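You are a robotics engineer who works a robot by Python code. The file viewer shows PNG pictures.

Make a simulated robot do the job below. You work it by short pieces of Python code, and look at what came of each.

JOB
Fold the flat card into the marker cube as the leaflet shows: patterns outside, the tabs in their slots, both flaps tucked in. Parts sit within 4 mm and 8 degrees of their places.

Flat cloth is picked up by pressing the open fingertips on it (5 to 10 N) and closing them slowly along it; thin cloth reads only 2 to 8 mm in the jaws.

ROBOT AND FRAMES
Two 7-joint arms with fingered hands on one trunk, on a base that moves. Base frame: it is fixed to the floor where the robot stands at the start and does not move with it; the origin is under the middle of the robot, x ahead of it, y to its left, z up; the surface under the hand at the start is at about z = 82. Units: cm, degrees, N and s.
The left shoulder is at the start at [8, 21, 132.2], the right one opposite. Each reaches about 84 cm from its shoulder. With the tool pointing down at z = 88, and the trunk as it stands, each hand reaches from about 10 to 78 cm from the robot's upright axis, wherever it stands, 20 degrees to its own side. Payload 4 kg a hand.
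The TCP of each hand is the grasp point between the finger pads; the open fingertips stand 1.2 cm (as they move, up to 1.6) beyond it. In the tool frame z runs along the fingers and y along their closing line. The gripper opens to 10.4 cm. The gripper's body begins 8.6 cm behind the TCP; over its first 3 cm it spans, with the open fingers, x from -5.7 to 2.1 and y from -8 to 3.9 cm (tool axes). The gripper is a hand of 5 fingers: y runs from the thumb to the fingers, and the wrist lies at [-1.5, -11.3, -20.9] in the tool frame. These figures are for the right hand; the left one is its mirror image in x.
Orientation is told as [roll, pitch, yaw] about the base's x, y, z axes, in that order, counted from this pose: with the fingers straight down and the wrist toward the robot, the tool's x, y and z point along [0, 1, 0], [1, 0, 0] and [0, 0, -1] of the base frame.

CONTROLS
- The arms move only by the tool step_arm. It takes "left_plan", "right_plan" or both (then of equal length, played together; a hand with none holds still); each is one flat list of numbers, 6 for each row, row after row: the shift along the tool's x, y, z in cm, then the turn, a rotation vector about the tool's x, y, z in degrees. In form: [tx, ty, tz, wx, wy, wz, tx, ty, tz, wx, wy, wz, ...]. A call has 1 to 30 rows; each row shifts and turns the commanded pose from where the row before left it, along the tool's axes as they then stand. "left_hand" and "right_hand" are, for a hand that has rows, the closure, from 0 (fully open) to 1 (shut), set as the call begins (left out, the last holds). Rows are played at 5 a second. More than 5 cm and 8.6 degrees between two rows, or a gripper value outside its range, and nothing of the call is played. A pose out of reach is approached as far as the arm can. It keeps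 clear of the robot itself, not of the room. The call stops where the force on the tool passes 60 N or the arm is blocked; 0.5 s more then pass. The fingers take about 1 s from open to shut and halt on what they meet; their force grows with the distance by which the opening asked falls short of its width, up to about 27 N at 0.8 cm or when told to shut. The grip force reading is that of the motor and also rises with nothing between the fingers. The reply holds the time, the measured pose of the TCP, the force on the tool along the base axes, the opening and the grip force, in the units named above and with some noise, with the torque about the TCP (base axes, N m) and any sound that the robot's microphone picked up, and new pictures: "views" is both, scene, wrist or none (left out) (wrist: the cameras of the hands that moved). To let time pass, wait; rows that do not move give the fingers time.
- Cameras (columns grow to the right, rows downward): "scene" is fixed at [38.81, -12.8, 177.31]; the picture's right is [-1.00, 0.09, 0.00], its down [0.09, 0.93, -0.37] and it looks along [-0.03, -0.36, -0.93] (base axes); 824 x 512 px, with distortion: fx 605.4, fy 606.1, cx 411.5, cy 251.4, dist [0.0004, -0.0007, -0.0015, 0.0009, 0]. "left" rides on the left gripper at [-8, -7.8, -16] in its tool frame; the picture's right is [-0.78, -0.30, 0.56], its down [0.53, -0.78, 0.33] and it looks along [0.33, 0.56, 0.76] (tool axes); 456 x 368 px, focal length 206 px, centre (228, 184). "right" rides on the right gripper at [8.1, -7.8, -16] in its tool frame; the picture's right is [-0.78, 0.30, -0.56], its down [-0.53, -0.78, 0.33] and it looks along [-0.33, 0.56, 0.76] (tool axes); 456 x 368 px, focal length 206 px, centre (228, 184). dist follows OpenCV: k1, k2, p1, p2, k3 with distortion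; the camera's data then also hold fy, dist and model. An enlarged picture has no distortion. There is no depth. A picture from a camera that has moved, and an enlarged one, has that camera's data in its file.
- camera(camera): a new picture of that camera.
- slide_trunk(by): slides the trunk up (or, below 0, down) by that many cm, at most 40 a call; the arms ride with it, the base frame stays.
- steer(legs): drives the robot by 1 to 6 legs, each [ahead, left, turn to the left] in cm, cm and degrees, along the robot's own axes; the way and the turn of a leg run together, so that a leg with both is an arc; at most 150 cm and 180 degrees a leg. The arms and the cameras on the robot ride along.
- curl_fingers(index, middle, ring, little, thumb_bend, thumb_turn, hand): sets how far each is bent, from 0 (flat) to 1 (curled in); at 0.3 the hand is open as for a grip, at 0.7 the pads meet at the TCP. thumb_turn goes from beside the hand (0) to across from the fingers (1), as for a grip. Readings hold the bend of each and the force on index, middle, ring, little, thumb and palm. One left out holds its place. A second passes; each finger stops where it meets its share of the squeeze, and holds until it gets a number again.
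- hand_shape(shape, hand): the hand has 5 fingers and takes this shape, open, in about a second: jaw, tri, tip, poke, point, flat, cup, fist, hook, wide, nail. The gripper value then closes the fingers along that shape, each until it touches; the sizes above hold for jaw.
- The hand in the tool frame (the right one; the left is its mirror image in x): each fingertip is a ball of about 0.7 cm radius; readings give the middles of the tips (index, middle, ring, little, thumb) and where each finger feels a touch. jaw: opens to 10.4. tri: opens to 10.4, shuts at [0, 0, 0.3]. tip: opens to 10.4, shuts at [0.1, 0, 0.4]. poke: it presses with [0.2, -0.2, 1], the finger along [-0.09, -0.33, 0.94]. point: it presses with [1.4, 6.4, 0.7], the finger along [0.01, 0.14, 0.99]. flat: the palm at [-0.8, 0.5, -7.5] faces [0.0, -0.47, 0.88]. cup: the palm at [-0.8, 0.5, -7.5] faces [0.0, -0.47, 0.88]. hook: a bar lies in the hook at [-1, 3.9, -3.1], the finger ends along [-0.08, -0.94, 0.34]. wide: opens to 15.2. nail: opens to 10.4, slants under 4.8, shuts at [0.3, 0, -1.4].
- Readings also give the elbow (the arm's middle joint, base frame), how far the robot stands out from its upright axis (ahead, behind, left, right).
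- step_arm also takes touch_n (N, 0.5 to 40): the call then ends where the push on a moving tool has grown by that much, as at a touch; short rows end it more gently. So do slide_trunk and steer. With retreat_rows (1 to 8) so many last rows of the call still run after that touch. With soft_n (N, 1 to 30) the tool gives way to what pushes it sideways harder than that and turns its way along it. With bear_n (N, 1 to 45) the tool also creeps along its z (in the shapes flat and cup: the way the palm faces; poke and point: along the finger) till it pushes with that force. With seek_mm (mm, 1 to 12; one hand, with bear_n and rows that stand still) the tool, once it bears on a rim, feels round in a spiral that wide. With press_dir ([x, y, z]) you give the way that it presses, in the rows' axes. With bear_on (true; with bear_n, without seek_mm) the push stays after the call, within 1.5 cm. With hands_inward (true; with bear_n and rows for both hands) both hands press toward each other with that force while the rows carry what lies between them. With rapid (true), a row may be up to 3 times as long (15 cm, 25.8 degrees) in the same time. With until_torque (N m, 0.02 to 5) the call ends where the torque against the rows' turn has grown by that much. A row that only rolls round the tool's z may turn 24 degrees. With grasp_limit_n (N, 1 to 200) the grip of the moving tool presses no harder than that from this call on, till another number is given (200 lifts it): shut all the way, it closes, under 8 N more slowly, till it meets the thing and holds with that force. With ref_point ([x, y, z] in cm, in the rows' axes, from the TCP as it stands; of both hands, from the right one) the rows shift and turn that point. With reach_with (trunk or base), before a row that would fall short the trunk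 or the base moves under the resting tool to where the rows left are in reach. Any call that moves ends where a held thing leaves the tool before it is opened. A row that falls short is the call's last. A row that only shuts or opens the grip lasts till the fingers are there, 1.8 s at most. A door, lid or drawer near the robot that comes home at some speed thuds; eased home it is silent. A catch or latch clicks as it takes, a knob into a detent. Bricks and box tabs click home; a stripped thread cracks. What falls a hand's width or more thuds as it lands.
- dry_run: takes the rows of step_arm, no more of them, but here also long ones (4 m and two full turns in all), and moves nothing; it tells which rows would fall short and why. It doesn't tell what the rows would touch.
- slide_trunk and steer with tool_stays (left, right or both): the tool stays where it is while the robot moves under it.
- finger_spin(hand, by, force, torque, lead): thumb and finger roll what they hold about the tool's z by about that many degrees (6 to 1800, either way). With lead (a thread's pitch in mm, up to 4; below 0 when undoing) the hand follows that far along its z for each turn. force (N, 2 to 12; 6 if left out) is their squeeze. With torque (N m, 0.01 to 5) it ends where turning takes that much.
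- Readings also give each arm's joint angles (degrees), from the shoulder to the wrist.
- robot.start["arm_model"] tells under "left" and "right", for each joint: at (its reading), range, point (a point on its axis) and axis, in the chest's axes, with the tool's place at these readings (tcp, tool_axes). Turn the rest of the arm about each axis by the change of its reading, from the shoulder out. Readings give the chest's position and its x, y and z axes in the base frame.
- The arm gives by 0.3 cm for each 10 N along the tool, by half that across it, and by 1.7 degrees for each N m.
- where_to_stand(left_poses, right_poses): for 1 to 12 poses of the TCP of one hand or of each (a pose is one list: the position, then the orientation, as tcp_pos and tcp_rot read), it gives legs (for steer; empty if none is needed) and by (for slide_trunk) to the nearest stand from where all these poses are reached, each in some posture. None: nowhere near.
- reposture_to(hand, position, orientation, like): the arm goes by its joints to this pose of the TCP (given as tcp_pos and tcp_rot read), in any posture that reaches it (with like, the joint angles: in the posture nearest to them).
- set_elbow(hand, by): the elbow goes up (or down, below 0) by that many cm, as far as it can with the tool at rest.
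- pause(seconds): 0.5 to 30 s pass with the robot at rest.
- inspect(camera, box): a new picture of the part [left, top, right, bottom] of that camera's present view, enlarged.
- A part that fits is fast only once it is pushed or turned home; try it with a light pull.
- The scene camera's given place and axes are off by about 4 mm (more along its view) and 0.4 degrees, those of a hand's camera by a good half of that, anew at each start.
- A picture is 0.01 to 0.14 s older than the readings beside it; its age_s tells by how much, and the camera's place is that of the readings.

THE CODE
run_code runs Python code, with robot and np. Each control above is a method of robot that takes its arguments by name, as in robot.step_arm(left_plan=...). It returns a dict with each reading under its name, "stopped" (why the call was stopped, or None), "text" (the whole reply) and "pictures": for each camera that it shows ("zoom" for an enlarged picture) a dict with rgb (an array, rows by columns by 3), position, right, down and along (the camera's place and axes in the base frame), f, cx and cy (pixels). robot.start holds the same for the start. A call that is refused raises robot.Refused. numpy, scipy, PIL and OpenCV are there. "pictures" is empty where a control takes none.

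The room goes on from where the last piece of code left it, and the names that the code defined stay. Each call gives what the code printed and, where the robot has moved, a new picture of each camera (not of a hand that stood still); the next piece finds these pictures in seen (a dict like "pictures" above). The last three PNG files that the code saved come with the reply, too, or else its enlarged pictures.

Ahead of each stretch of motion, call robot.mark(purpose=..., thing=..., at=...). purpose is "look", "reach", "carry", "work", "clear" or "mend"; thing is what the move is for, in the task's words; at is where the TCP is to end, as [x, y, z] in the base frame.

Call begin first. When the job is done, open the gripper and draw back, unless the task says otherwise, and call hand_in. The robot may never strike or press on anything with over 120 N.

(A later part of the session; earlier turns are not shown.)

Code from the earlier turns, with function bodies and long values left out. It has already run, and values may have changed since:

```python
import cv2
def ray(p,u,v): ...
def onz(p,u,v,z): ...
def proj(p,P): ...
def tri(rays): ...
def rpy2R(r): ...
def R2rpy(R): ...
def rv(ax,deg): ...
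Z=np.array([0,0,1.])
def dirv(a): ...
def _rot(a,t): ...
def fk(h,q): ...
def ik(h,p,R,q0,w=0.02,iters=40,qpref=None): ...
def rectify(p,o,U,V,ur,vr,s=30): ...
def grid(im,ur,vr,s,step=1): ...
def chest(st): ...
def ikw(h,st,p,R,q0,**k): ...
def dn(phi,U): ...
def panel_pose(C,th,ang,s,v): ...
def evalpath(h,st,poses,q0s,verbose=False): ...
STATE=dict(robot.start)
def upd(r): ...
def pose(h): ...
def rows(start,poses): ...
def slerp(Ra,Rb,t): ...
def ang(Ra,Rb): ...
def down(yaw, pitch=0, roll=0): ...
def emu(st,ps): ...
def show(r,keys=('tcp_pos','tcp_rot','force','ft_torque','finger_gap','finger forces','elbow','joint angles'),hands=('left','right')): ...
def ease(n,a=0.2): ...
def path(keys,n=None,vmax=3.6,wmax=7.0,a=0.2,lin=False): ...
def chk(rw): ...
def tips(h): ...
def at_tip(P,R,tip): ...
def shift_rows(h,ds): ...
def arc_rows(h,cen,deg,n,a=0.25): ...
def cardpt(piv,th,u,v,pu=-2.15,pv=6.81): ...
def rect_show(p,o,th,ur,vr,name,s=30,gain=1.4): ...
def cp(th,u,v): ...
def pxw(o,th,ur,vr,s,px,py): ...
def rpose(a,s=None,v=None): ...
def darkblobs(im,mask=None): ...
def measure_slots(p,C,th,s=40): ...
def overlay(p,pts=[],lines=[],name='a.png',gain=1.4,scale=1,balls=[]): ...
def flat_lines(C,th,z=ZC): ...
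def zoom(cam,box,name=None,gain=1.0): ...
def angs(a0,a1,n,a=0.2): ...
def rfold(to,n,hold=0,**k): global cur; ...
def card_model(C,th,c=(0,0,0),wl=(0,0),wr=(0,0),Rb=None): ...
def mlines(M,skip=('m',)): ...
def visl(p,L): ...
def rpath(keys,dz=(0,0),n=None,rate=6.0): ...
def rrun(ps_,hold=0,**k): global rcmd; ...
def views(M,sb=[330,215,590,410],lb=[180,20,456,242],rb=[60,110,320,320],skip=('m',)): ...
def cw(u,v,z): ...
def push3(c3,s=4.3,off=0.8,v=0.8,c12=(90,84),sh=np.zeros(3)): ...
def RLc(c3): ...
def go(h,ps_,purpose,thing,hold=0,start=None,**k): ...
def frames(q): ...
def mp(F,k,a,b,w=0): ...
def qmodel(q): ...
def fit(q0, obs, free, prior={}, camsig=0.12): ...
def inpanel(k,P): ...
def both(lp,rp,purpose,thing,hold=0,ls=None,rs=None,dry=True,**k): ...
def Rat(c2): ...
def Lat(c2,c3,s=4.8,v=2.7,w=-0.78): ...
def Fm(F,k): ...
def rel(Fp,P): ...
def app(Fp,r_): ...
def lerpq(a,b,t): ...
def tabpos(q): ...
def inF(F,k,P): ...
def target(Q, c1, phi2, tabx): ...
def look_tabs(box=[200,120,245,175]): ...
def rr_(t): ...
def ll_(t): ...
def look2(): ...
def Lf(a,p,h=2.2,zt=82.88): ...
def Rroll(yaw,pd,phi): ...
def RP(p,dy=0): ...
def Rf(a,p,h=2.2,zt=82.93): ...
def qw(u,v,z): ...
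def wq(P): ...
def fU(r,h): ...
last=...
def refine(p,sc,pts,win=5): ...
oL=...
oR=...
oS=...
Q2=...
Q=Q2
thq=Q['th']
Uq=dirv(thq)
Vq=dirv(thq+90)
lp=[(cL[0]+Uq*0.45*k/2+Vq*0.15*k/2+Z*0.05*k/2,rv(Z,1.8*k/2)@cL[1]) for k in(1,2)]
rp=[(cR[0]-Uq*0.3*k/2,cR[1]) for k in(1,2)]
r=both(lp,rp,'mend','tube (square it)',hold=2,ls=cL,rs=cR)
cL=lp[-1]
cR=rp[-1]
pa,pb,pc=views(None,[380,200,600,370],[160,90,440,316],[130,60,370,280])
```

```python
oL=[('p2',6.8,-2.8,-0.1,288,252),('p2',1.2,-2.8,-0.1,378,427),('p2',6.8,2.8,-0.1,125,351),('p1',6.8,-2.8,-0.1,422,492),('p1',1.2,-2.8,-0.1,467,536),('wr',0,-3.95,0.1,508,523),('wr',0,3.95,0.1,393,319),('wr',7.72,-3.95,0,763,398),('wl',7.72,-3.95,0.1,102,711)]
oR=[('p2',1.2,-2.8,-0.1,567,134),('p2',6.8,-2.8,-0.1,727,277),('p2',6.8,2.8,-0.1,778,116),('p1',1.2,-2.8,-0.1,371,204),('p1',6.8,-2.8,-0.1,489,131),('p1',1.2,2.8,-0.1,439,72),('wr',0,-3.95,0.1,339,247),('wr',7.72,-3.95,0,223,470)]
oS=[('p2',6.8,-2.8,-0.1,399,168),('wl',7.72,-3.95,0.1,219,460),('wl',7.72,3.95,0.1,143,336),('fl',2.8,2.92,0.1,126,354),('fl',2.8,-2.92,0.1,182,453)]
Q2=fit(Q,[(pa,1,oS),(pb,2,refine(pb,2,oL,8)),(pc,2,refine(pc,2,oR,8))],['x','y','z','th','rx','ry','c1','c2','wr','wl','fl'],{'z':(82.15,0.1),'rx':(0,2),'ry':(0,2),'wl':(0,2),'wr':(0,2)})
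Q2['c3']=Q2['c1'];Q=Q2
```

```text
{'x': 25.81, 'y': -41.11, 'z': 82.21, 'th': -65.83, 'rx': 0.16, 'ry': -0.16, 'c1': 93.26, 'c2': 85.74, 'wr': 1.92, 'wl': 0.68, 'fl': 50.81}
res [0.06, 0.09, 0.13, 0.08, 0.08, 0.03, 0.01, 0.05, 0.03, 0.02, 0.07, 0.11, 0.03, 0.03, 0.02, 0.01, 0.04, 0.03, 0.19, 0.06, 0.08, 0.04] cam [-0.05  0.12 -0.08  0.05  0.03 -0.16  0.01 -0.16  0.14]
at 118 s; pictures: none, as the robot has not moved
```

```python
SB,LB,RB=[380,200,600,370],[160,90,440,316],[130,60,370,280]
def gray(p,sc):
    g=cv2.cvtColor(p['rgb'].astype(np.uint8),cv2.COLOR_RGB2GRAY)
    return cv2.resize(g,None,fx=sc,fy=sc,interpolation=cv2.INTER_CUBIC) if sc!=1 else g
def track(p0,p1,sc,pts,win=31):
    a=np.array([[x[4],x[5]] for x in pts],np.float32).reshape(-1,1,2)
    b,st,er=cv2.calcOpticalFlowPyrLK(gray(p0,sc),gray(p1,sc),a,None,winSize=(win,win),maxLevel=3)
    return [x[:4]+(float(c[0][0]),float(c[0][1])) for x,c,s in zip(pts,b,st) if s]
ref=(pa,pb,pc,oS,oL,oR)
def refit():
    a,b,c=views(None,SB,LB,RB)
    q=fit(Q,[(a,1,track(ref[0],a,1,ref[3],15)),(b,2,refine(b,2,track(ref[1],b,2,ref[4]),8)),(c,2,refine(c,2,track(ref[2],c,2,ref[5]),8))],['x','y','z','th','rx','ry','c1','c2','wr','wl','fl'],{'z':(82.15,0.1),'rx':(0,2),'ry':(0,2),'wl':(0,2),'wr':(0,2)})
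    q['c3']=q['c1'];return q
lp=[(cL[0]-Uq*0.7*k/4-Vq*0.1*k/4-Z*0.15*k/4,rv(Z,-2.2*k/4)@cL[1]) for k in(1,2,3,4)]
rp=[(cR[0]+Uq*0.45*k/4,cR[1]) for k in(1,2,3,4)]
r=both(lp,rp,'mend','tube (square it)',hold=4,ls=cL,rs=cR,grasp_limit_n=15)
cL=lp[-1];cR=rp[-1]
print('>>',fU(r,'left'),fU(r,'right'))
Q=refit()
```

```text
(8, np.float64(0.18), np.float64(0.55)) (8, np.float64(0.11), np.float64(0.0))
t 119.7 stopped None {"left joints allow a turn about the tool's z of": [200.0, -140.0], "right joints allow a turn about the tool's z of": [110.0, -130.0], 'robot x, y, heading': [13.75, 3.46, -60.9], 'chest position': [13.91, 3.66, 121.23]}
  left {'tcp_pos': [26.68, -40.28, 88.73], 'tcp_rot': [-6.7, -0.9, -68.7], 'force': [4.4, -4.7, 7.3], 'ft_torque': [-0.11, 0.01, 0.62], 'finger_gap': 7.48, 'finger forces': [13.2, 7.4, 0.1, 0.0, 13.6, 0.0], 'elbow': [33.85, -3.66, 93.45], 'joint angles': [-42.3, 25.3, -3.8, 93.0, -16.5, -84.0, 37.2]}
  right {'tcp_pos': [15.44, -46.63, 83.49], 'tcp_rot': [0.1, 16.0, 21.9], 'force': [-2.0, 5.1, 0.5], 'ft_torque': [0.04, -0.02, 0.06], 'finger_gap': 0.56, 'finger forces': [4.7, 7.5, 0.0, 0.0, 12.0, 0.0], 'elbow': [-5.16, -27.15, 94.77], 'joint angles': [41.3, 32.0, -42.8, 86.8, 43.7, -104.2, -71.6]}
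  L err [0.01 0.03 0.41] R err [ 0.14  0.17 -0.08] [[-0.85, 4.51, 0.28], [0.88, 4.28, 0.32], None, None, [-0.05, -3.84, 0.35]] [4.6, -5.45, 6.88] [-2.34, 4.98, 0.4]
>> [6.88 1.87 6.88] [-5.5  -0.02  0.4 ]
{'x': 25.78, 'y': -41.07, 'z': 82.2, 'th': -63.95, 'rx': 0.42, 'ry': -0.8, 'c1': 92.77, 'c2': 86.28, 'wr': 2.02, 'wl': 0.55, 'fl': 51.2}
res [0.07, 0.07, 0.1, 0.09, 0.07, 0.03, 0.0, 0.05, 0.02, 0.03, 0.06, 0.12, 0.02, 0.03, 0.02, 0.01, 0.04, 0.05, 0.19, 0.08, 0.08, 0.05] cam [-0.04  0.06 -0.07 -0.07  0.08 -0.21  0.11 -0.16  0.19]
at 120 s; pictures: scene, right, left, a.png, b.png, c.png
```

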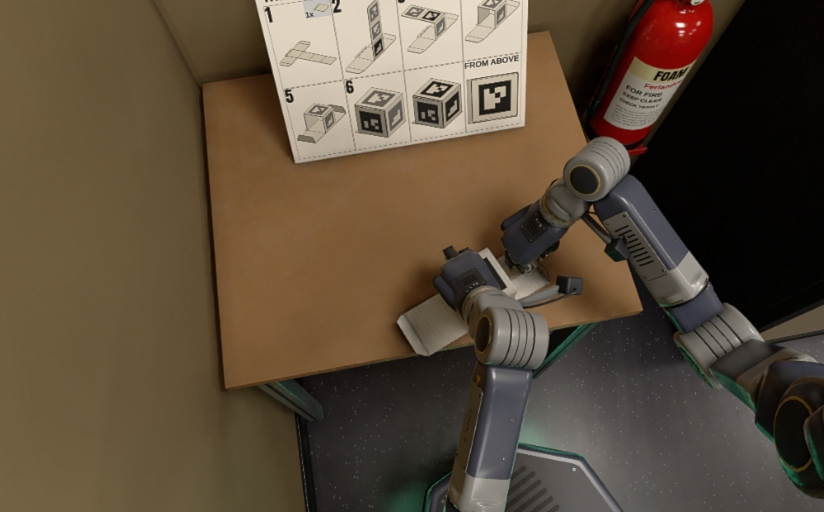

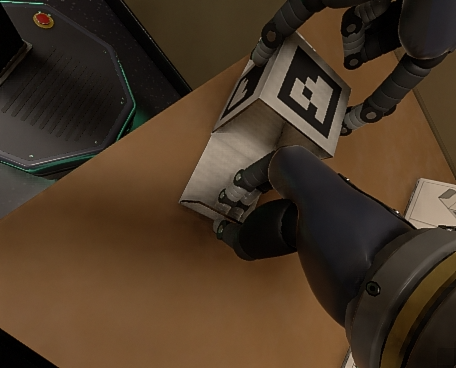

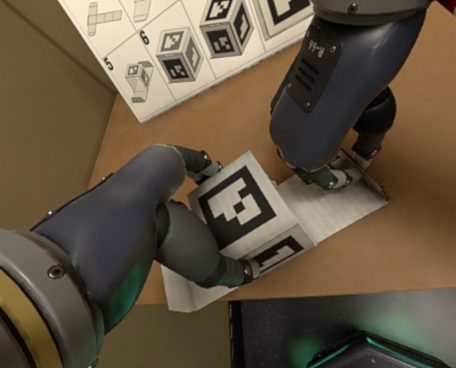

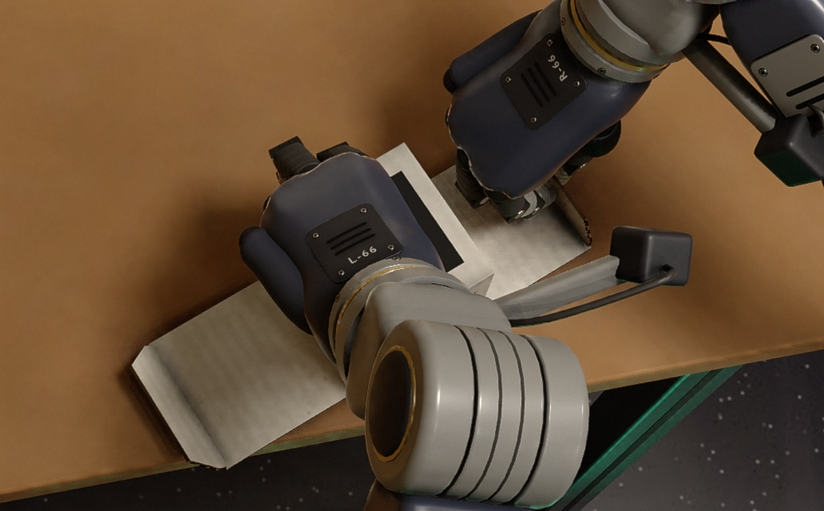

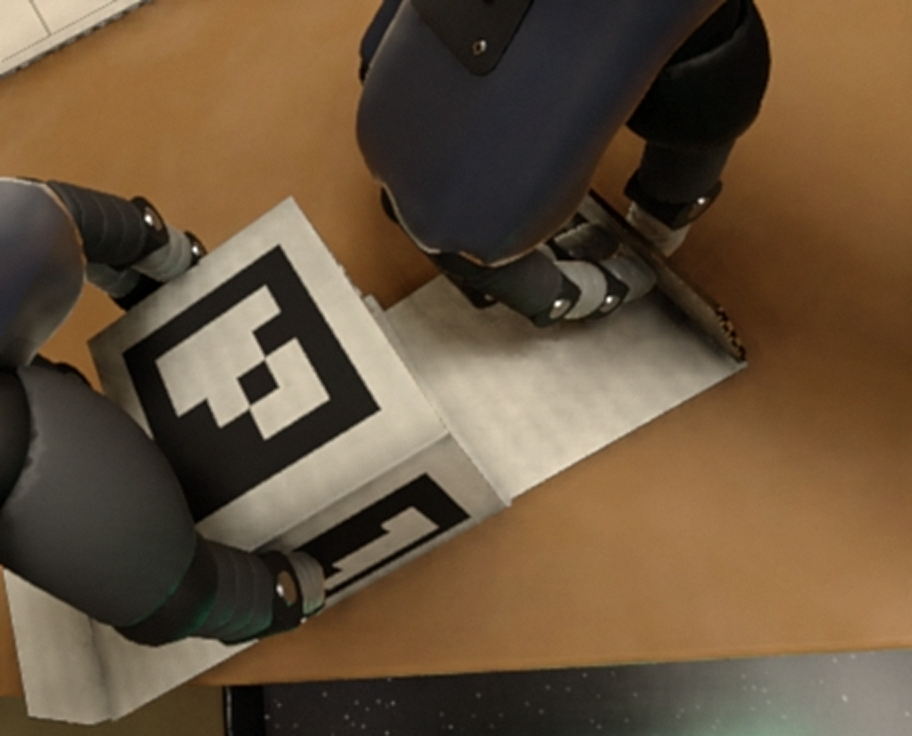

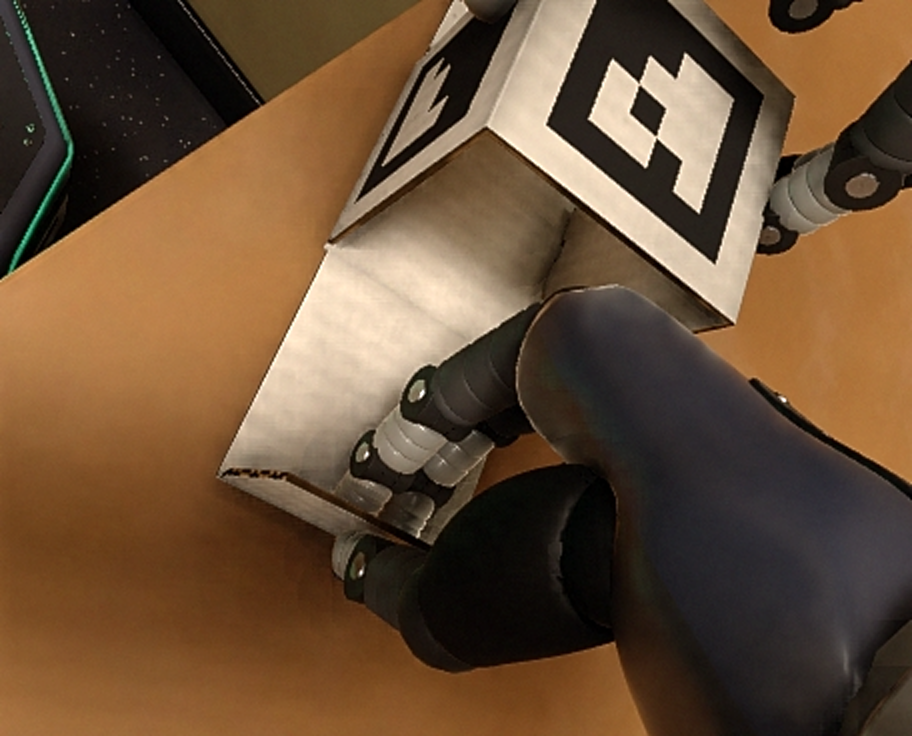

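```python
r=robot.pause(seconds=2.0);upd(r)
print('>>',fU(r,'left'),fU(r,'right'),r['left_ft_torque'],r['left_finger forces'],r['left_touch'],r.get('sound'))
Q=refit()
import os
for n in('a.png','b.png'):os.remove(n)
```

```text
>> [7.12 1.83 6.6 ] [-5.81  0.1   0.43] [-0.08, 0.01, 0.7] [13.0, 8.2, 0.1, 0.0, 14.5, 0.0] [[-0.89, 4.44, 0.16], [0.85, 4.3, 0.39], None, None, [0.09, -3.95, 0.33]] None
{'x': 25.73, 'y': -41.06, 'z': 82.2, 'th': -64.12, 'rx': 0.42, 'ry': -0.87, 'c1': 92.58, 'c2': 86.53, 'wr': 1.88, 'wl': 0.13, 'fl': 51.5}
res [0.08, 0.08, 0.09, 0.09, 0.06, 0.04, 0.0, 0.07, 0.02, 0.04, 0.07, 0.13, 0.05, 0.01, 0.01, 0.0, 0.04, 0.02, 0.18, 0.08, 0.08, 0.03] cam [-0.06  0.1  -0.07 -0.01  0.03 -0.16  0.08 -0.14  0.16]
at 122 s; pictures: scene, c.png
```

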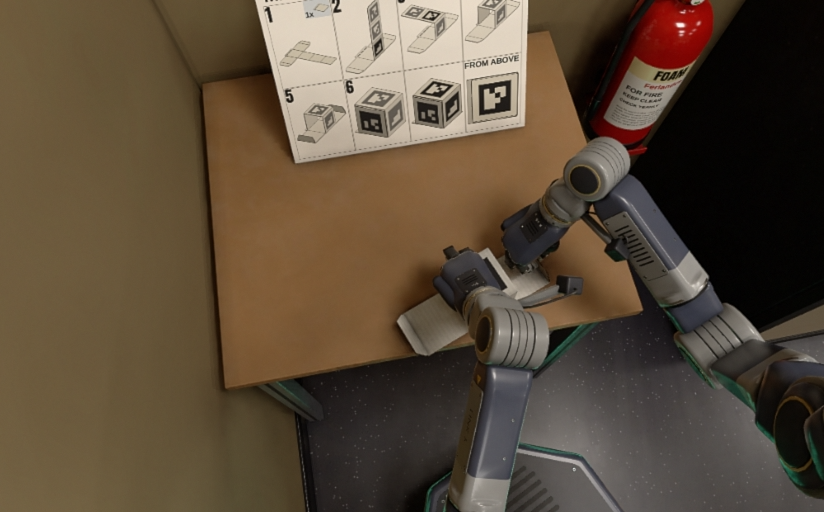

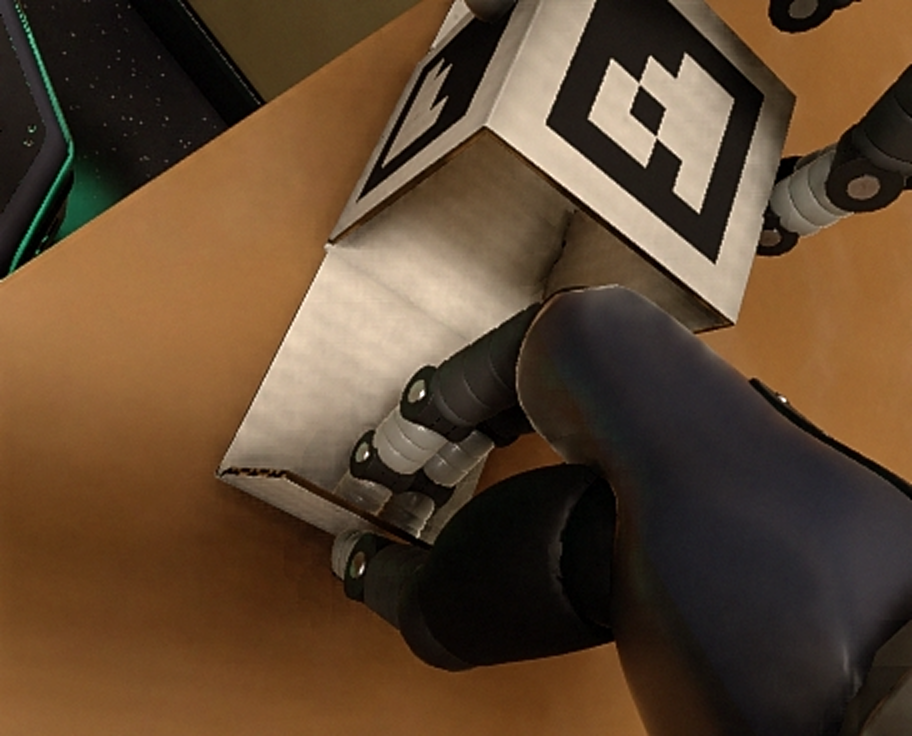

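```python
FR=['x','y','z','th','rx','ry','c1','c2','wr','wl','fl'];PR={'z':(82.15,0.1),'rx':(0,2),'ry':(0,2),'wl':(0,2),'wr':(0,2)}
q5=fit(Q,[(ref[0],1,ref[3]),(ref[1],2,ref[4]),(ref[2],2,ref[5])],FR,PR)
a,b,c=views(None,SB,LB,RB)
q7=fit(Q,[(a,1,track(ref[0],a,1,ref[3],15)),(b,2,track(ref[1],b,2,ref[4])),(c,2,track(ref[2],c,2,ref[5]))],FR,PR)
for n in('a.png','b.png','c.png'):os.remove(n)
print(robot.start['text'][:3000])
```

```text
{'x': 25.82, 'y': -41.11, 'z': 82.21, 'th': -65.88, 'rx': 0.2, 'ry': -0.24, 'c1': 93.39, 'c2': 85.93, 'wr': 2.18, 'wl': 0.61, 'fl': 50.81}
res [0.05, 0.09, 0.13, 0.08, 0.08, 0.02, 0.02, 0.04, 0.04, 0.03, 0.06, 0.12, 0.03, 0.02, 0.02, 0.04, 0.04, 0.05, 0.18, 0.07, 0.08, 0.03] cam [-0.05  0.11 -0.08  0.04  0.03 -0.14  0.01 -0.15  0.12]
{'x': 25.73, 'y': -41.06, 'z': 82.2, 'th': -64.2, 'rx': 0.44, 'ry': -0.91, 'c1': 92.66, 'c2': 86.74, 'wr': 1.97, 'wl': 0.05, 'fl': 51.52}
res [0.07, 0.07, 0.1, 0.09, 0.06, 0.03, 0.04, 0.04, 0.04, 0.02, 0.04, 0.12, 0.06, 0.0, 0.02, 0.03, 0.06, 0.08, 0.18, 0.09, 0.08, 0.03] cam [-0.05  0.09 -0.08 -0.02  0.03 -0.13  0.07 -0.13  0.14]
t: 0.0
left_tcp_pos: [47.51, -6.14, 105.66]
left_tcp_rot: [0.1, 0.0, 0.1]
left_force: [0.5, 0.5, 0.7]
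left_ft_torque: [-0.02, 0.03, -0.01]
left_finger_gap: 10.36
left_gripper_force: 0.0
left_shape: jaw
left_bend: [0.3, 0.3, 0.3, 0.3, 0.3, 0.97]
left_finger forces: [0.1, 0.0, 0.0, 0.0, 0.1, 0.0]
left_fingertips: [[-0.6, 5.72, 0.28], [1.15, 5.91, 0.43], [2.82, 6.02, 0.02], [4.31, 5.68, -1.96], [0.04, -5.86, 0.24]]
left_joint angles: [-39.5, 35.0, -4.0, 93.5, -22.5, -99.2, 33.9]
left_elbow: [20.25, 11.06, 106.6]
right_tcp_pos: [34.03, -35.73, 107.51]
right_tcp_rot: [0.1, 0.1, 0.0]
right_force: [-0.4, 0.5, 0.2]
right_ft_torque: [0.01, 0.01, -0.02]
right_finger_gap: 10.35
right_gripper_force: 0.1
right_shape: jaw
right_bend: [0.3, 0.3, 0.3, 0.3, 0.3, 0.97]
right_finger forces: [0.0, 0.1, 0.0, 0.0, 0.0, 0.1]
right_fingertips: [[0.64, 5.75, 0.3], [-1.08, 5.92, 0.42], [-2.77, 5.94, 0.06], [-4.33, 5.65, -1.88], [0.03, -5.94, 0.19]]
right_joint angles: [47.4, 15.6, 0.9, 129.4, 29.5, -115.2, -28.3]
right_elbow: [12.22, -25.78, 102.81]
trunk travel left (down, up): [-69.7, 14.3]
robot x, y, heading: [0.11, 0.1, 0.3]
stands out: [55.0, 27.0, 29.9, 42.1]
chest position: [0.15, -0.2, 132.26]
chest axes: [[1.0, 0.0, -0.0019], [0.0, 1.0, 0.0011], [0.0019, -0.0011, 1.0]]
at 122 s; pictures: 289_zoom.png, 290_zoom.png, 291_zoom.png
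```

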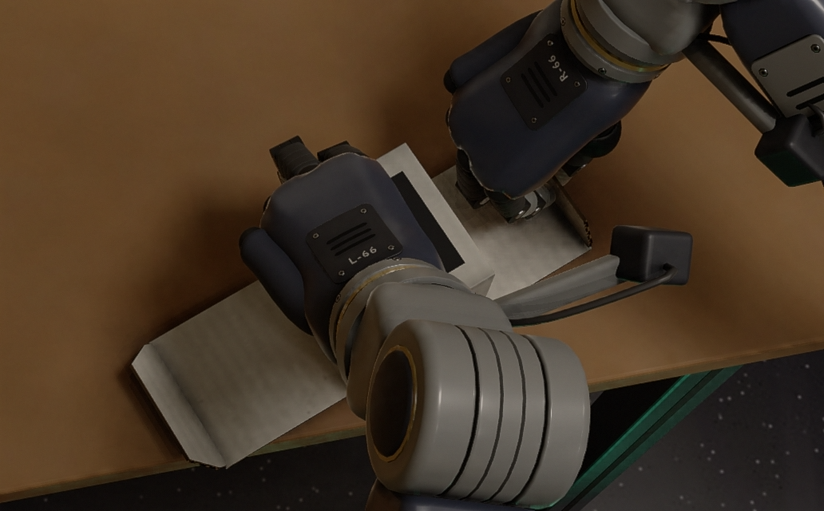

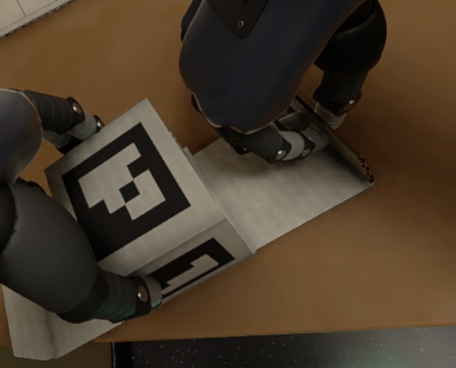

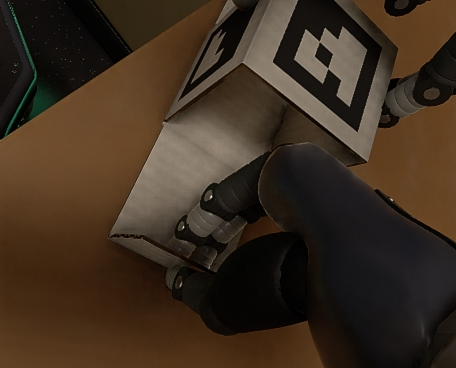

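```python
robot.mark(purpose='mend',thing='tube (square it)',at=[float(x) for x in pose('left')[0]-0.3*Uq])
r=robot.step_arm(left_plan=shift_rows('left',[0*Uq]*2+[-0.1*Uq]*4+[0*Uq]*3),bear_n=16);show(r)
print('>>',fU(r,'left'),fU(r,'right'),r['left_touch'])
def refit():
    a,b,c=views(None,SB,LB,RB)
    q=fit(Q,[(a,1,track(ref[0],a,1,ref[3],15)),(b,2,track(ref[1],b,2,ref[4])),(c,2,track(ref[2],c,2,ref[5]))],FR,PR)
    q['c3']=q['c1'];return q
Q=refit()
```

```text
t 123.8 stopped None {"left joints allow a turn about the tool's z of": [200.0, -140.0], 'robot x, y, heading': [13.75, 3.46, -60.9], 'chest position': [13.93, 3.74, 121.23]}
  left {'tcp_pos': [26.58, -40.26, 88.32], 'tcp_rot': [-6.9, -1.1, -68.9], 'force': [8.4, -4.5, 17.2], 'ft_torque': [-0.02, 0.03, 0.36], 'finger_gap': 7.14, 'finger forces': [13.0, 8.5, 0.1, 0.0, 14.0, 0.0], 'elbow': [33.78, -3.18, 92.73], 'joint angles': [-42.4, 24.4, -3.9, 93.3, -16.6, -83.2, 37.5]}
  right {'tcp_pos': [15.49, -46.65, 83.49], 'tcp_rot': [0.0, 16.0, 21.9], 'force': [-2.8, 3.4, 0.5], 'ft_torque': [0.06, -0.02, 0.08], 'finger_gap': 0.43, 'finger forces': [3.7, 7.2, 0.0, 0.0, 11.8, 0.1], 'elbow': [-4.81, -27.3, 94.96], 'joint angles': [41.2, 32.1, -42.8, 86.6, 43.7, -104.1, -71.6]}
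>> [ 8.53  3.99 15.19] [-5.89 -0.49  0.13] [[-0.91, 4.57, 0.23], [0.95, 4.47, 0.28], None, None, [0.0, -3.7, 0.27]]
{'x': 25.68, 'y': -40.93, 'z': 82.18, 'th': -63.13, 'rx': 0.42, 'ry': -1.18, 'c1': 93.31, 'c2': 86.28, 'wr': 2.18, 'wl': 0.42, 'fl': 50.93}
res [0.06, 0.09, 0.12, 0.1, 0.06, 0.04, 0.05, 0.05, 0.04, 0.04, 0.04, 0.11, 0.04, 0.01, 0.05, 0.02, 0.05, 0.03, 0.19, 0.09, 0.07, 0.04] cam [-0.03  0.12 -0.08 -0.01 -0.06 -0.1   0.04 -0.05  0.14]
at 124 s; pictures: scene, left, a.png, b.png, c.png
```

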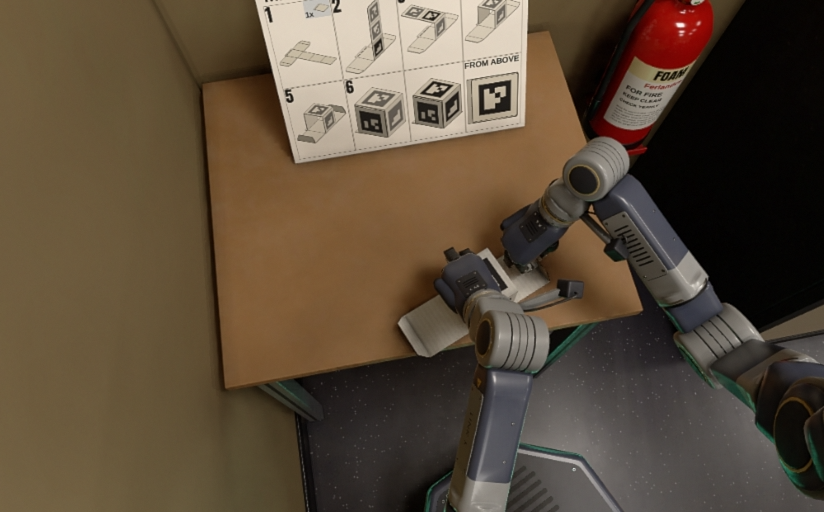

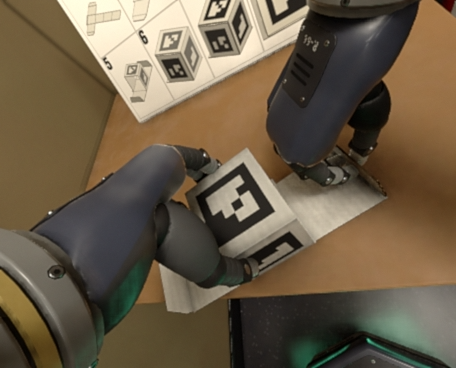

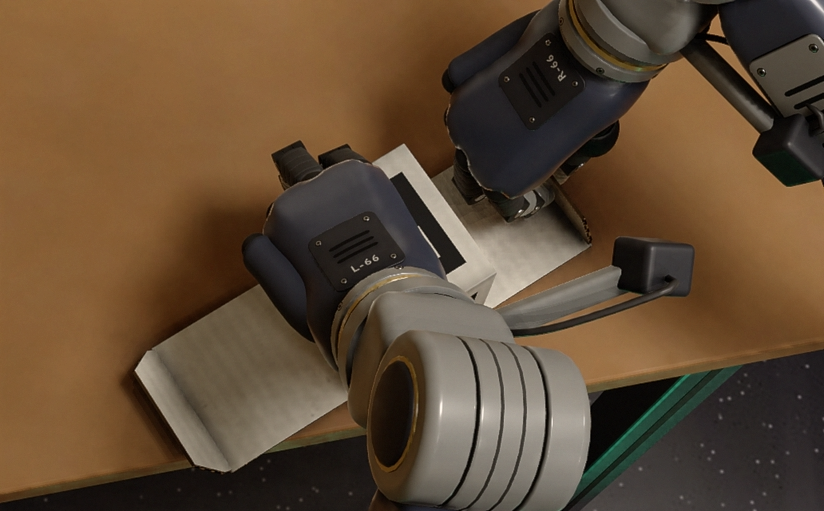

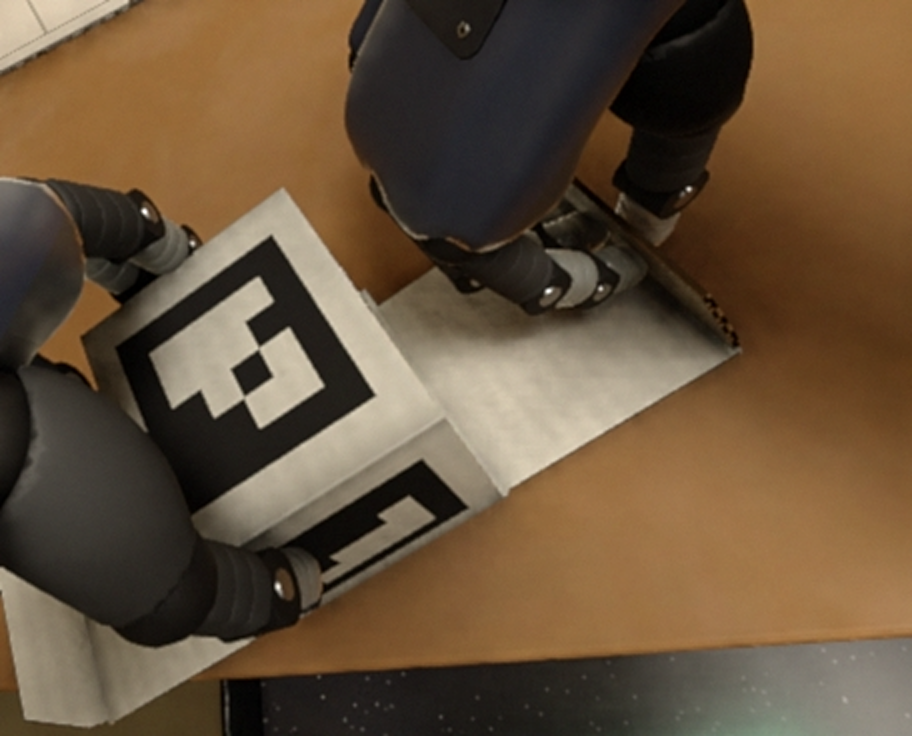

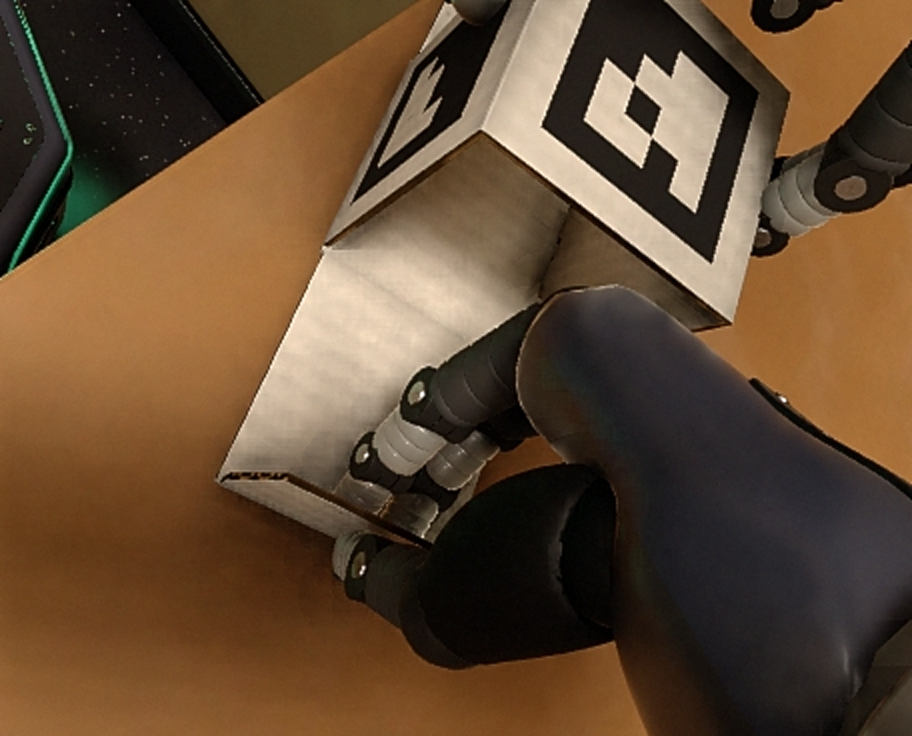

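```python
thq=-65.0;Uq=dirv(thq);Vq=dirv(thq+90);Cq=np.array([Q['x'],Q['y'],0])
pL,RL=pose('left');pR,RR=pose('right')
n=7
e=[0.3,0.7,1,1,1,1,1]
lp=[(pL+(Uq*0.45+Vq*0.1+Z*0.25)*k,rv(Z,0.8*k)@RL) for k in e]
keys=[(pR,RR),(pR+Z*1.2,down(22,-7,0)),(pR+Z*3.6+Vq*0.4+Uq*0.3,down(19,8,0)),(pR+Z*5.2+Vq*1.2+Uq*0.8,down(15,22,0))]
rp=path(keys,n)
r=both(lp,rp,'clear','right flap',right_hand=0.75)
print(fU(r,'left'),fU(r,'right'))
r=robot.hand_shape(shape='poke',hand='right');show(r)
print(r['right_fingertips'],fU(r,'left'),fU(r,'right'))
pa,pb,pc=views(None,SB,[160,60,440,316],[100,40,380,300])
```

```text
(7, np.float64(0.21), np.float64(0.32)) (7, np.float64(1.06), np.float64(6.46))
t 125.8 stopped None {"left joints allow a turn about the tool's z of": [200.0, -140.0], "right joints allow a turn about the tool's z of": [150.0, -120.0], 'robot x, y, heading': [13.74, 3.46, -60.9], 'chest position': [13.87, 3.71, 121.23]}
  left {'tcp_pos': [26.55, -40.36, 88.39], 'tcp_rot': [-6.7, -0.7, -69.4], 'force': [2.5, 0.0, 12.3], 'ft_torque': [0.07, 0.06, 0.04], 'finger_gap': 7.29, 'finger forces': [9.8, 7.1, 0.0, 0.1, 15.4, 0.1], 'elbow': [33.9, -3.42, 93.29], 'joint angles': [-42.1, 25.1, -3.8, 92.7, -15.9, -83.6, 36.7]}
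  right {'tcp_pos': [16.81, -47.03, 88.79], 'tcp_rot': [-0.3, -22.1, 15.1], 'force': [0.1, -0.2, -0.1], 'ft_torque': [-0.03, 0.0, 0.02], 'finger_gap': 2.52, 'finger forces': [0.0, 0.0, 0.0, 0.1, 0.1, 0.0], 'elbow': [-5.32, -25.01, 93.9], 'joint angles': [46.6, 28.4, -25.3, 80.1, 73.4, -103.5, -79.6]}
  L err [-0.31  0.27 -0.18] R err [-0.11 -0.16  0.1 ] [[-0.85, 4.43, 0.18], [0.72, 4.31, 0.36], None, None, [-0.02, -3.81, 0.29]] None None
[ 1.06  2.27 12.3 ] [ 0.22  0.01 -0.1 ]
t 127.4 stopped None {'robot x, y, heading': [13.75, 3.46, -60.9], 'chest position': [13.88, 3.71, 121.23]}
  left {'tcp_pos': [26.59, -40.35, 88.38], 'tcp_rot': [-6.7, -0.7, -69.4], 'force': [2.9, -0.6, 12.3], 'ft_torque': [0.08, 0.04, -0.03], 'finger_gap': 7.3, 'finger forces': [10.0, 7.1, 0.1, 0.1, 15.3, 0.0], 'elbow': [33.9, -3.42, 93.29], 'joint angles': [-42.1, 25.1, -3.8, 92.7, -15.9, -83.6, 36.7]}
  right {'tcp_pos': [16.8, -47.03, 88.79], 'tcp_rot': [-0.2, -22.0, 15.1], 'force': [0.4, 0.5, -0.1], 'ft_torque': [0.01, -0.01, 0.02], 'finger_gap': 0.0, 'finger forces': [0.0, 0.0, 0.0, 0.0, 0.0, 0.0], 'elbow': [-5.31, -25.38, 94.06], 'joint angles': [46.6, 28.4, -25.3, 80.2, 73.4, -103.5, -79.6]}
[[0.24, 0.41, 0.36], [-0.9, -0.41, -4.64], [-2.53, -0.74, -5.24], [-3.79, -0.96, -5.54], [1.07, 0.12, -3.9]] [ 1.77  2.37 12.3 ] [-0.28  0.57 -0.1 ]
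at 127 s; pictures: scene, right, a.png, b.png, c.png
```

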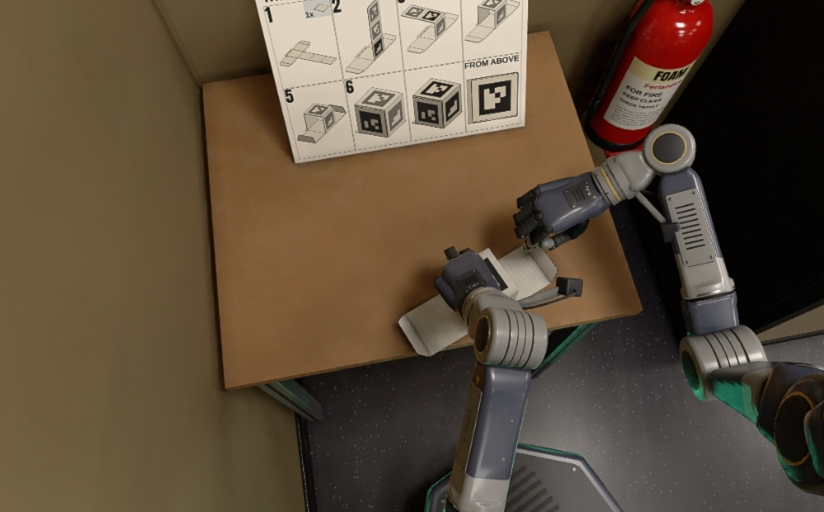

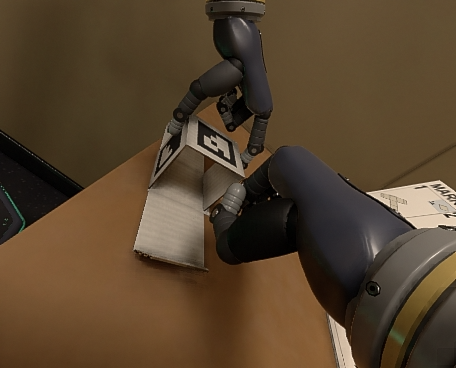

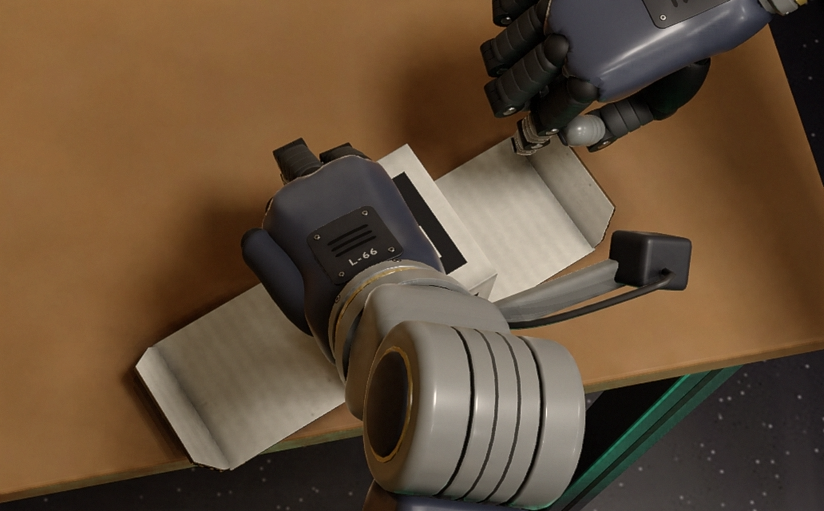

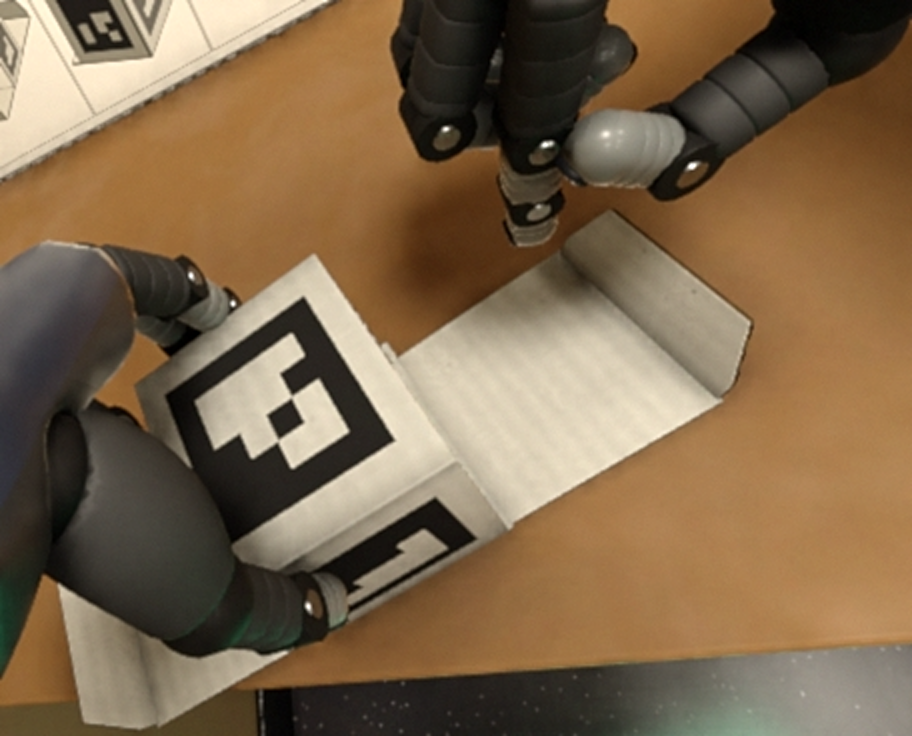

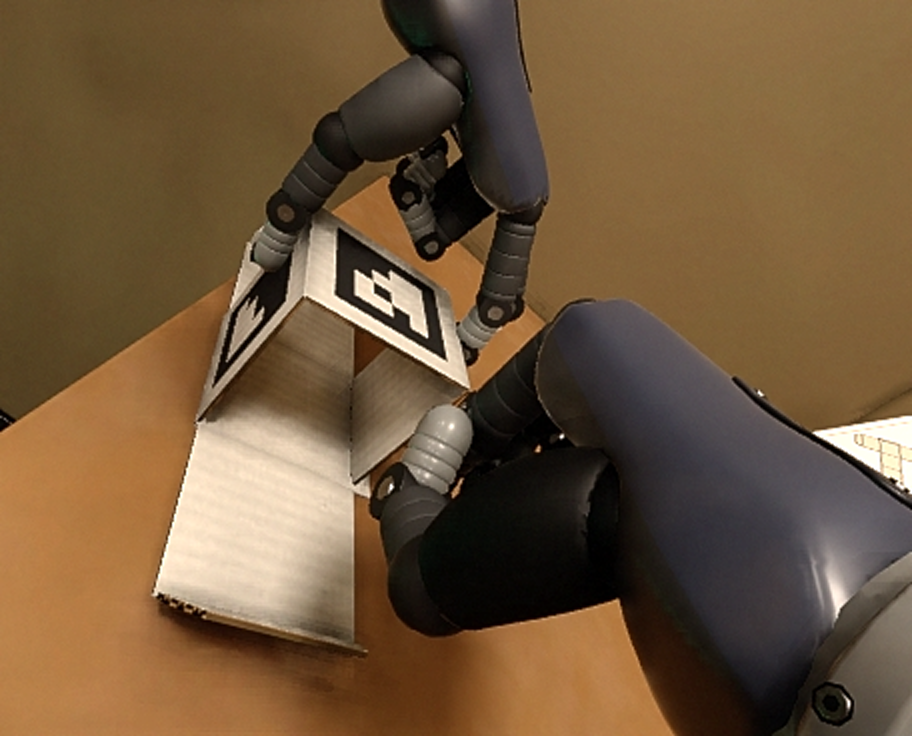

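```python
oR=[('p2',1.2,2.8,-0.1,337,227),('p2',1.2,-2.8,-0.1,336,296),('p2',6.8,-2.8,-0.1,447,360),('p2',6.8,2.8,-0.1,434,288),('p1',1.2,-2.8,-0.1,215,383),('p1',6.8,-2.8,-0.1,286,299),('wr',0,-3.95,0.1,196,421),('wr',7.72,-3.95,0,153,595),('wr',7.72,3.95,0.1,354,643),('p3',7.88,-3.82,0.1,353,482)]
oL=[('p2',6.8,-2.8,-0.1,304,296),('p2',1.2,-2.8,-0.1,393,439),('p2',6.8,2.8,-0.1,164,394),('p1',6.8,-2.8,-0.1,436,497),('p1',1.2,-2.8,-0.1,475,538),('wr',0,-3.95,0.1,511,525),('wr',0,3.95,0.1,398,357),('wr',7.72,-3.95,0.1,722,401),('wr',7.72,3.95,0.1,563,251),('wl',7.72,-3.95,0.1,158,725),('fr',2.8,-2.92,0.1,751,320),('fr',2.8,2.92,0.1,611,211)]
oS=[('p2',6.8,-2.8,-0.1,399,172),('wl',7.72,-3.95,0.1,230,470),('wl',7.72,3.95,0.1,151,348),('wr',7.72,-3.95,0.1,594,250),('fr',2.8,-2.92,0.1,614,207)]
q0=dict(Q);q0['fr']=50;q0['wr']=0
Q=fit(q0,[(pa,1,oS),(pb,2,oL),(pc,2,oR)],['x','y','z','th','rx','ry','c1','c2','c3','wr','wl','fr'],PR)
print(tabpos(Q))
thq=Q['th'];Uq=dirv(thq);Vq=dirv(thq+90);Cq=np.array([Q['x'],Q['y'],0])
print([list(map(float,wq(t))) for t in tips('left')])
p1_=zoom('left',[240,30,400,160]);overlay(p1_,name='a.png',scale=2,gain=2.2,balls=list(tips('right')))
p2_=zoom('scene',[490,170,610,260]);overlay(p2_,name='b.png',scale=1,gain=2.2,balls=list(tips('right')))
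overlay(pc,lines=mlines(qmodel(Q),('m',)),name='c.png',scale=2,gain=1.7)
```

```text
{'x': 25.58, 'y': -40.89, 'z': 82.18, 'th': -63.98, 'rx': -0.19, 'ry': 0.48, 'c1': 92.61, 'c2': 86.21, 'c3': 94.47, 'wr': 0.18, 'wl': 1.78, 'fr': 55.79}
res [0.09, 0.07, 0.1, 0.07, 0.09, 0.03, 0.01, 0.06, 0.09, 0.06, 0.05, 0.12, 0.02, 0.12, 0.03, 0.06, 0.07, 0.09, 0.09, 0.04, 0.04, 0.19, 0.02, 0.09, 0.16, 0.06, 0.04] cam [-0.02  0.02 -0.16  0.08  0.02 -0.04 -0.06 -0.04  0.15]
[3.9  0.   0.05]
[[4.9, -0.28, 88.22], [4.85, 1.56, 88.03], [-0.19, 4.42, 94.59], [-0.34, 5.71, 94.96], [-4.37, 1.42, 88.03]]
at 127 s; pictures: a.png, b.png, c.png
```

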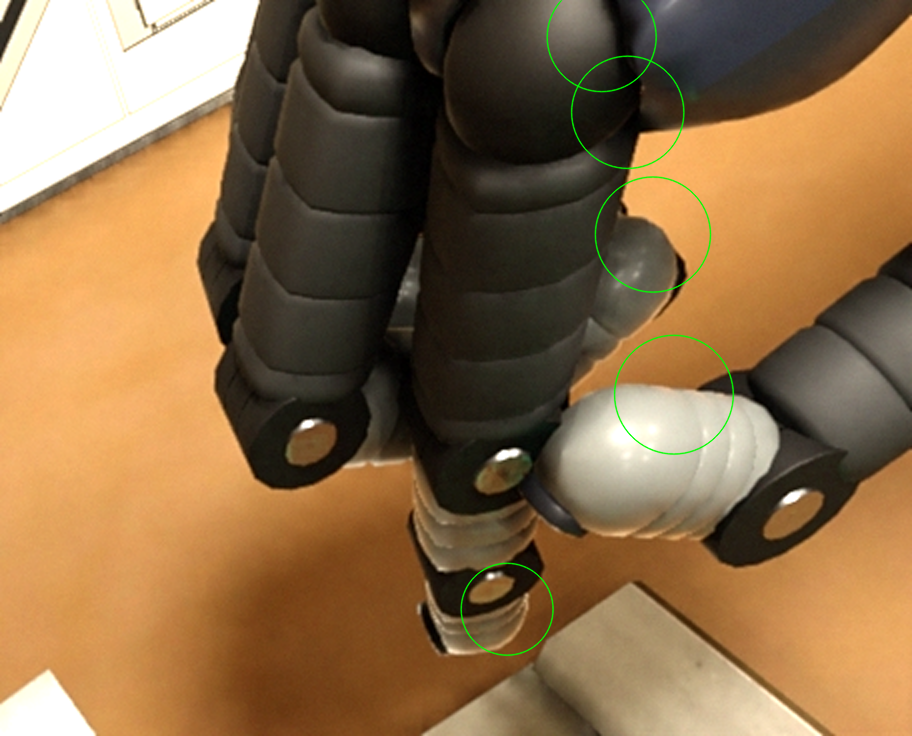

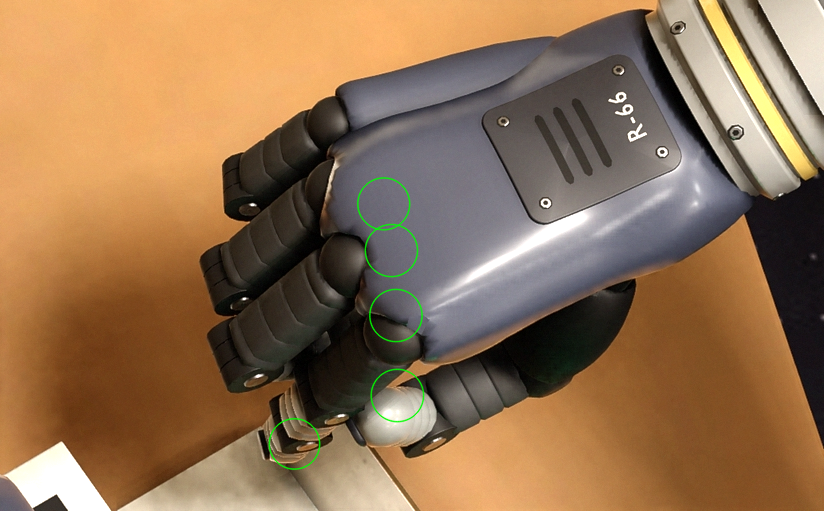

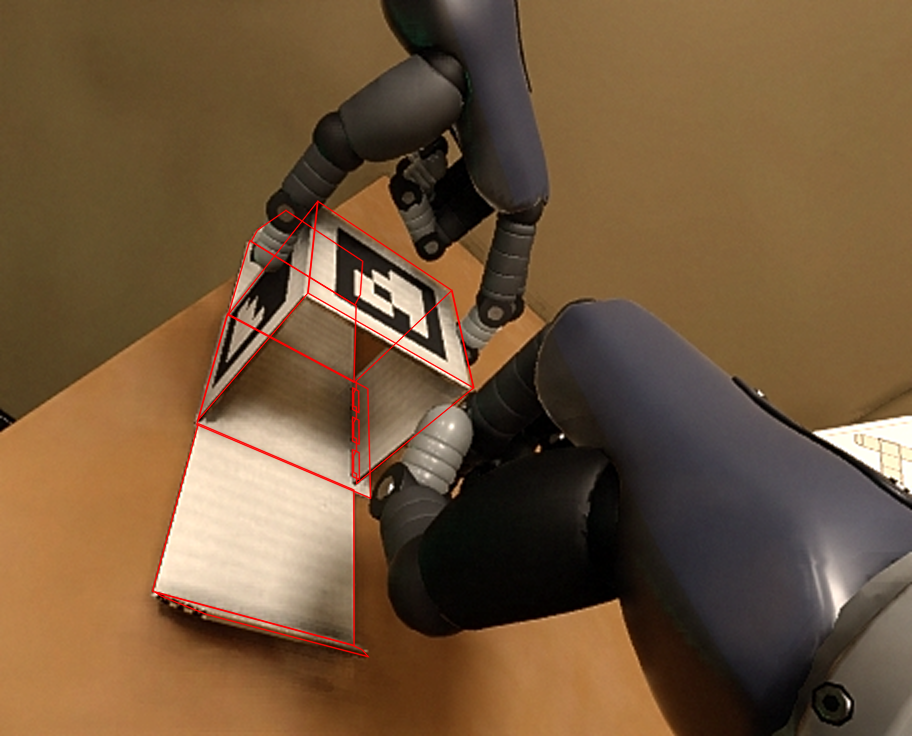

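```python
pR,RR=pose('right')
J={}
for nm,(a,b) in dict(iPIP=((503,469),(338,418)),iDIP=((491,586),(306,446)),mPIP=((311,441),(256,380)),tIP=((793,513),(433,444)),iMCP=((540,75),(393,340)),ttip=((610,460),(388,420)),itip=((475,615),(285,441))).items():
    P,e=tri([ray(p1_,a[0]/2,a[1]/2),ray(p2_,*b)]);J[nm]=RR.T@(P-pR);print(nm,np.round(J[nm],2),e)
for nm,(a,b,c) in dict(tIP=((793,513),(433,444),(387,489)),ttip=((610,460),(388,420),(447,430))).items():
    P,e=tri([ray(p1_,a[0]/2,a[1]/2),ray(p2_,*b),ray(pc,c[0]/2,c[1]/2)]);print(nm,np.round(RR.T@(P-pR),2),e)
r=robot.camera(camera='right');print({k:v for k,v in STATE.items() if k.startswith('right_') and k[6:] in('fingertips','bend','shape')})
```

```text
iPIP [ 1.29  2.16 -3.62] [0.07, 0.07]
iDIP [ 0.97  1.43 -1.17] [0.05, 0.05]
mPIP [-0.37  3.81 -3.24] [0.07, 0.07]
tIP [ 2.18 -1.4  -2.61] [0.04, 0.04]
iMCP [ 1.14  3.16 -7.97] [0.02, 0.02]
ttip [ 1.77  1.07 -3.92] [0.2, 0.2]
itip [0.18 0.82 0.32] [0.1, 0.1]
tIP [ 2.35 -1.1  -2.91] [0.07, 0.08, 0.02]
ttip [ 1.7   0.98 -3.82] [0.21, 0.2, 0.01]
{'right_shape': 'poke', 'right_bend': [0.7, 0.92, 0.93, 0.93, 1.0, 0.94], 'right_fingertips': [[0.24, 0.41, 0.36], [-0.9, -0.41, -4.64], [-2.53, -0.74, -5.24], [-3.79, -0.96, -5.54], [1.07, 0.12, -3.9]]}
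at 127 s; pictures: none, as the robot has not moved
```

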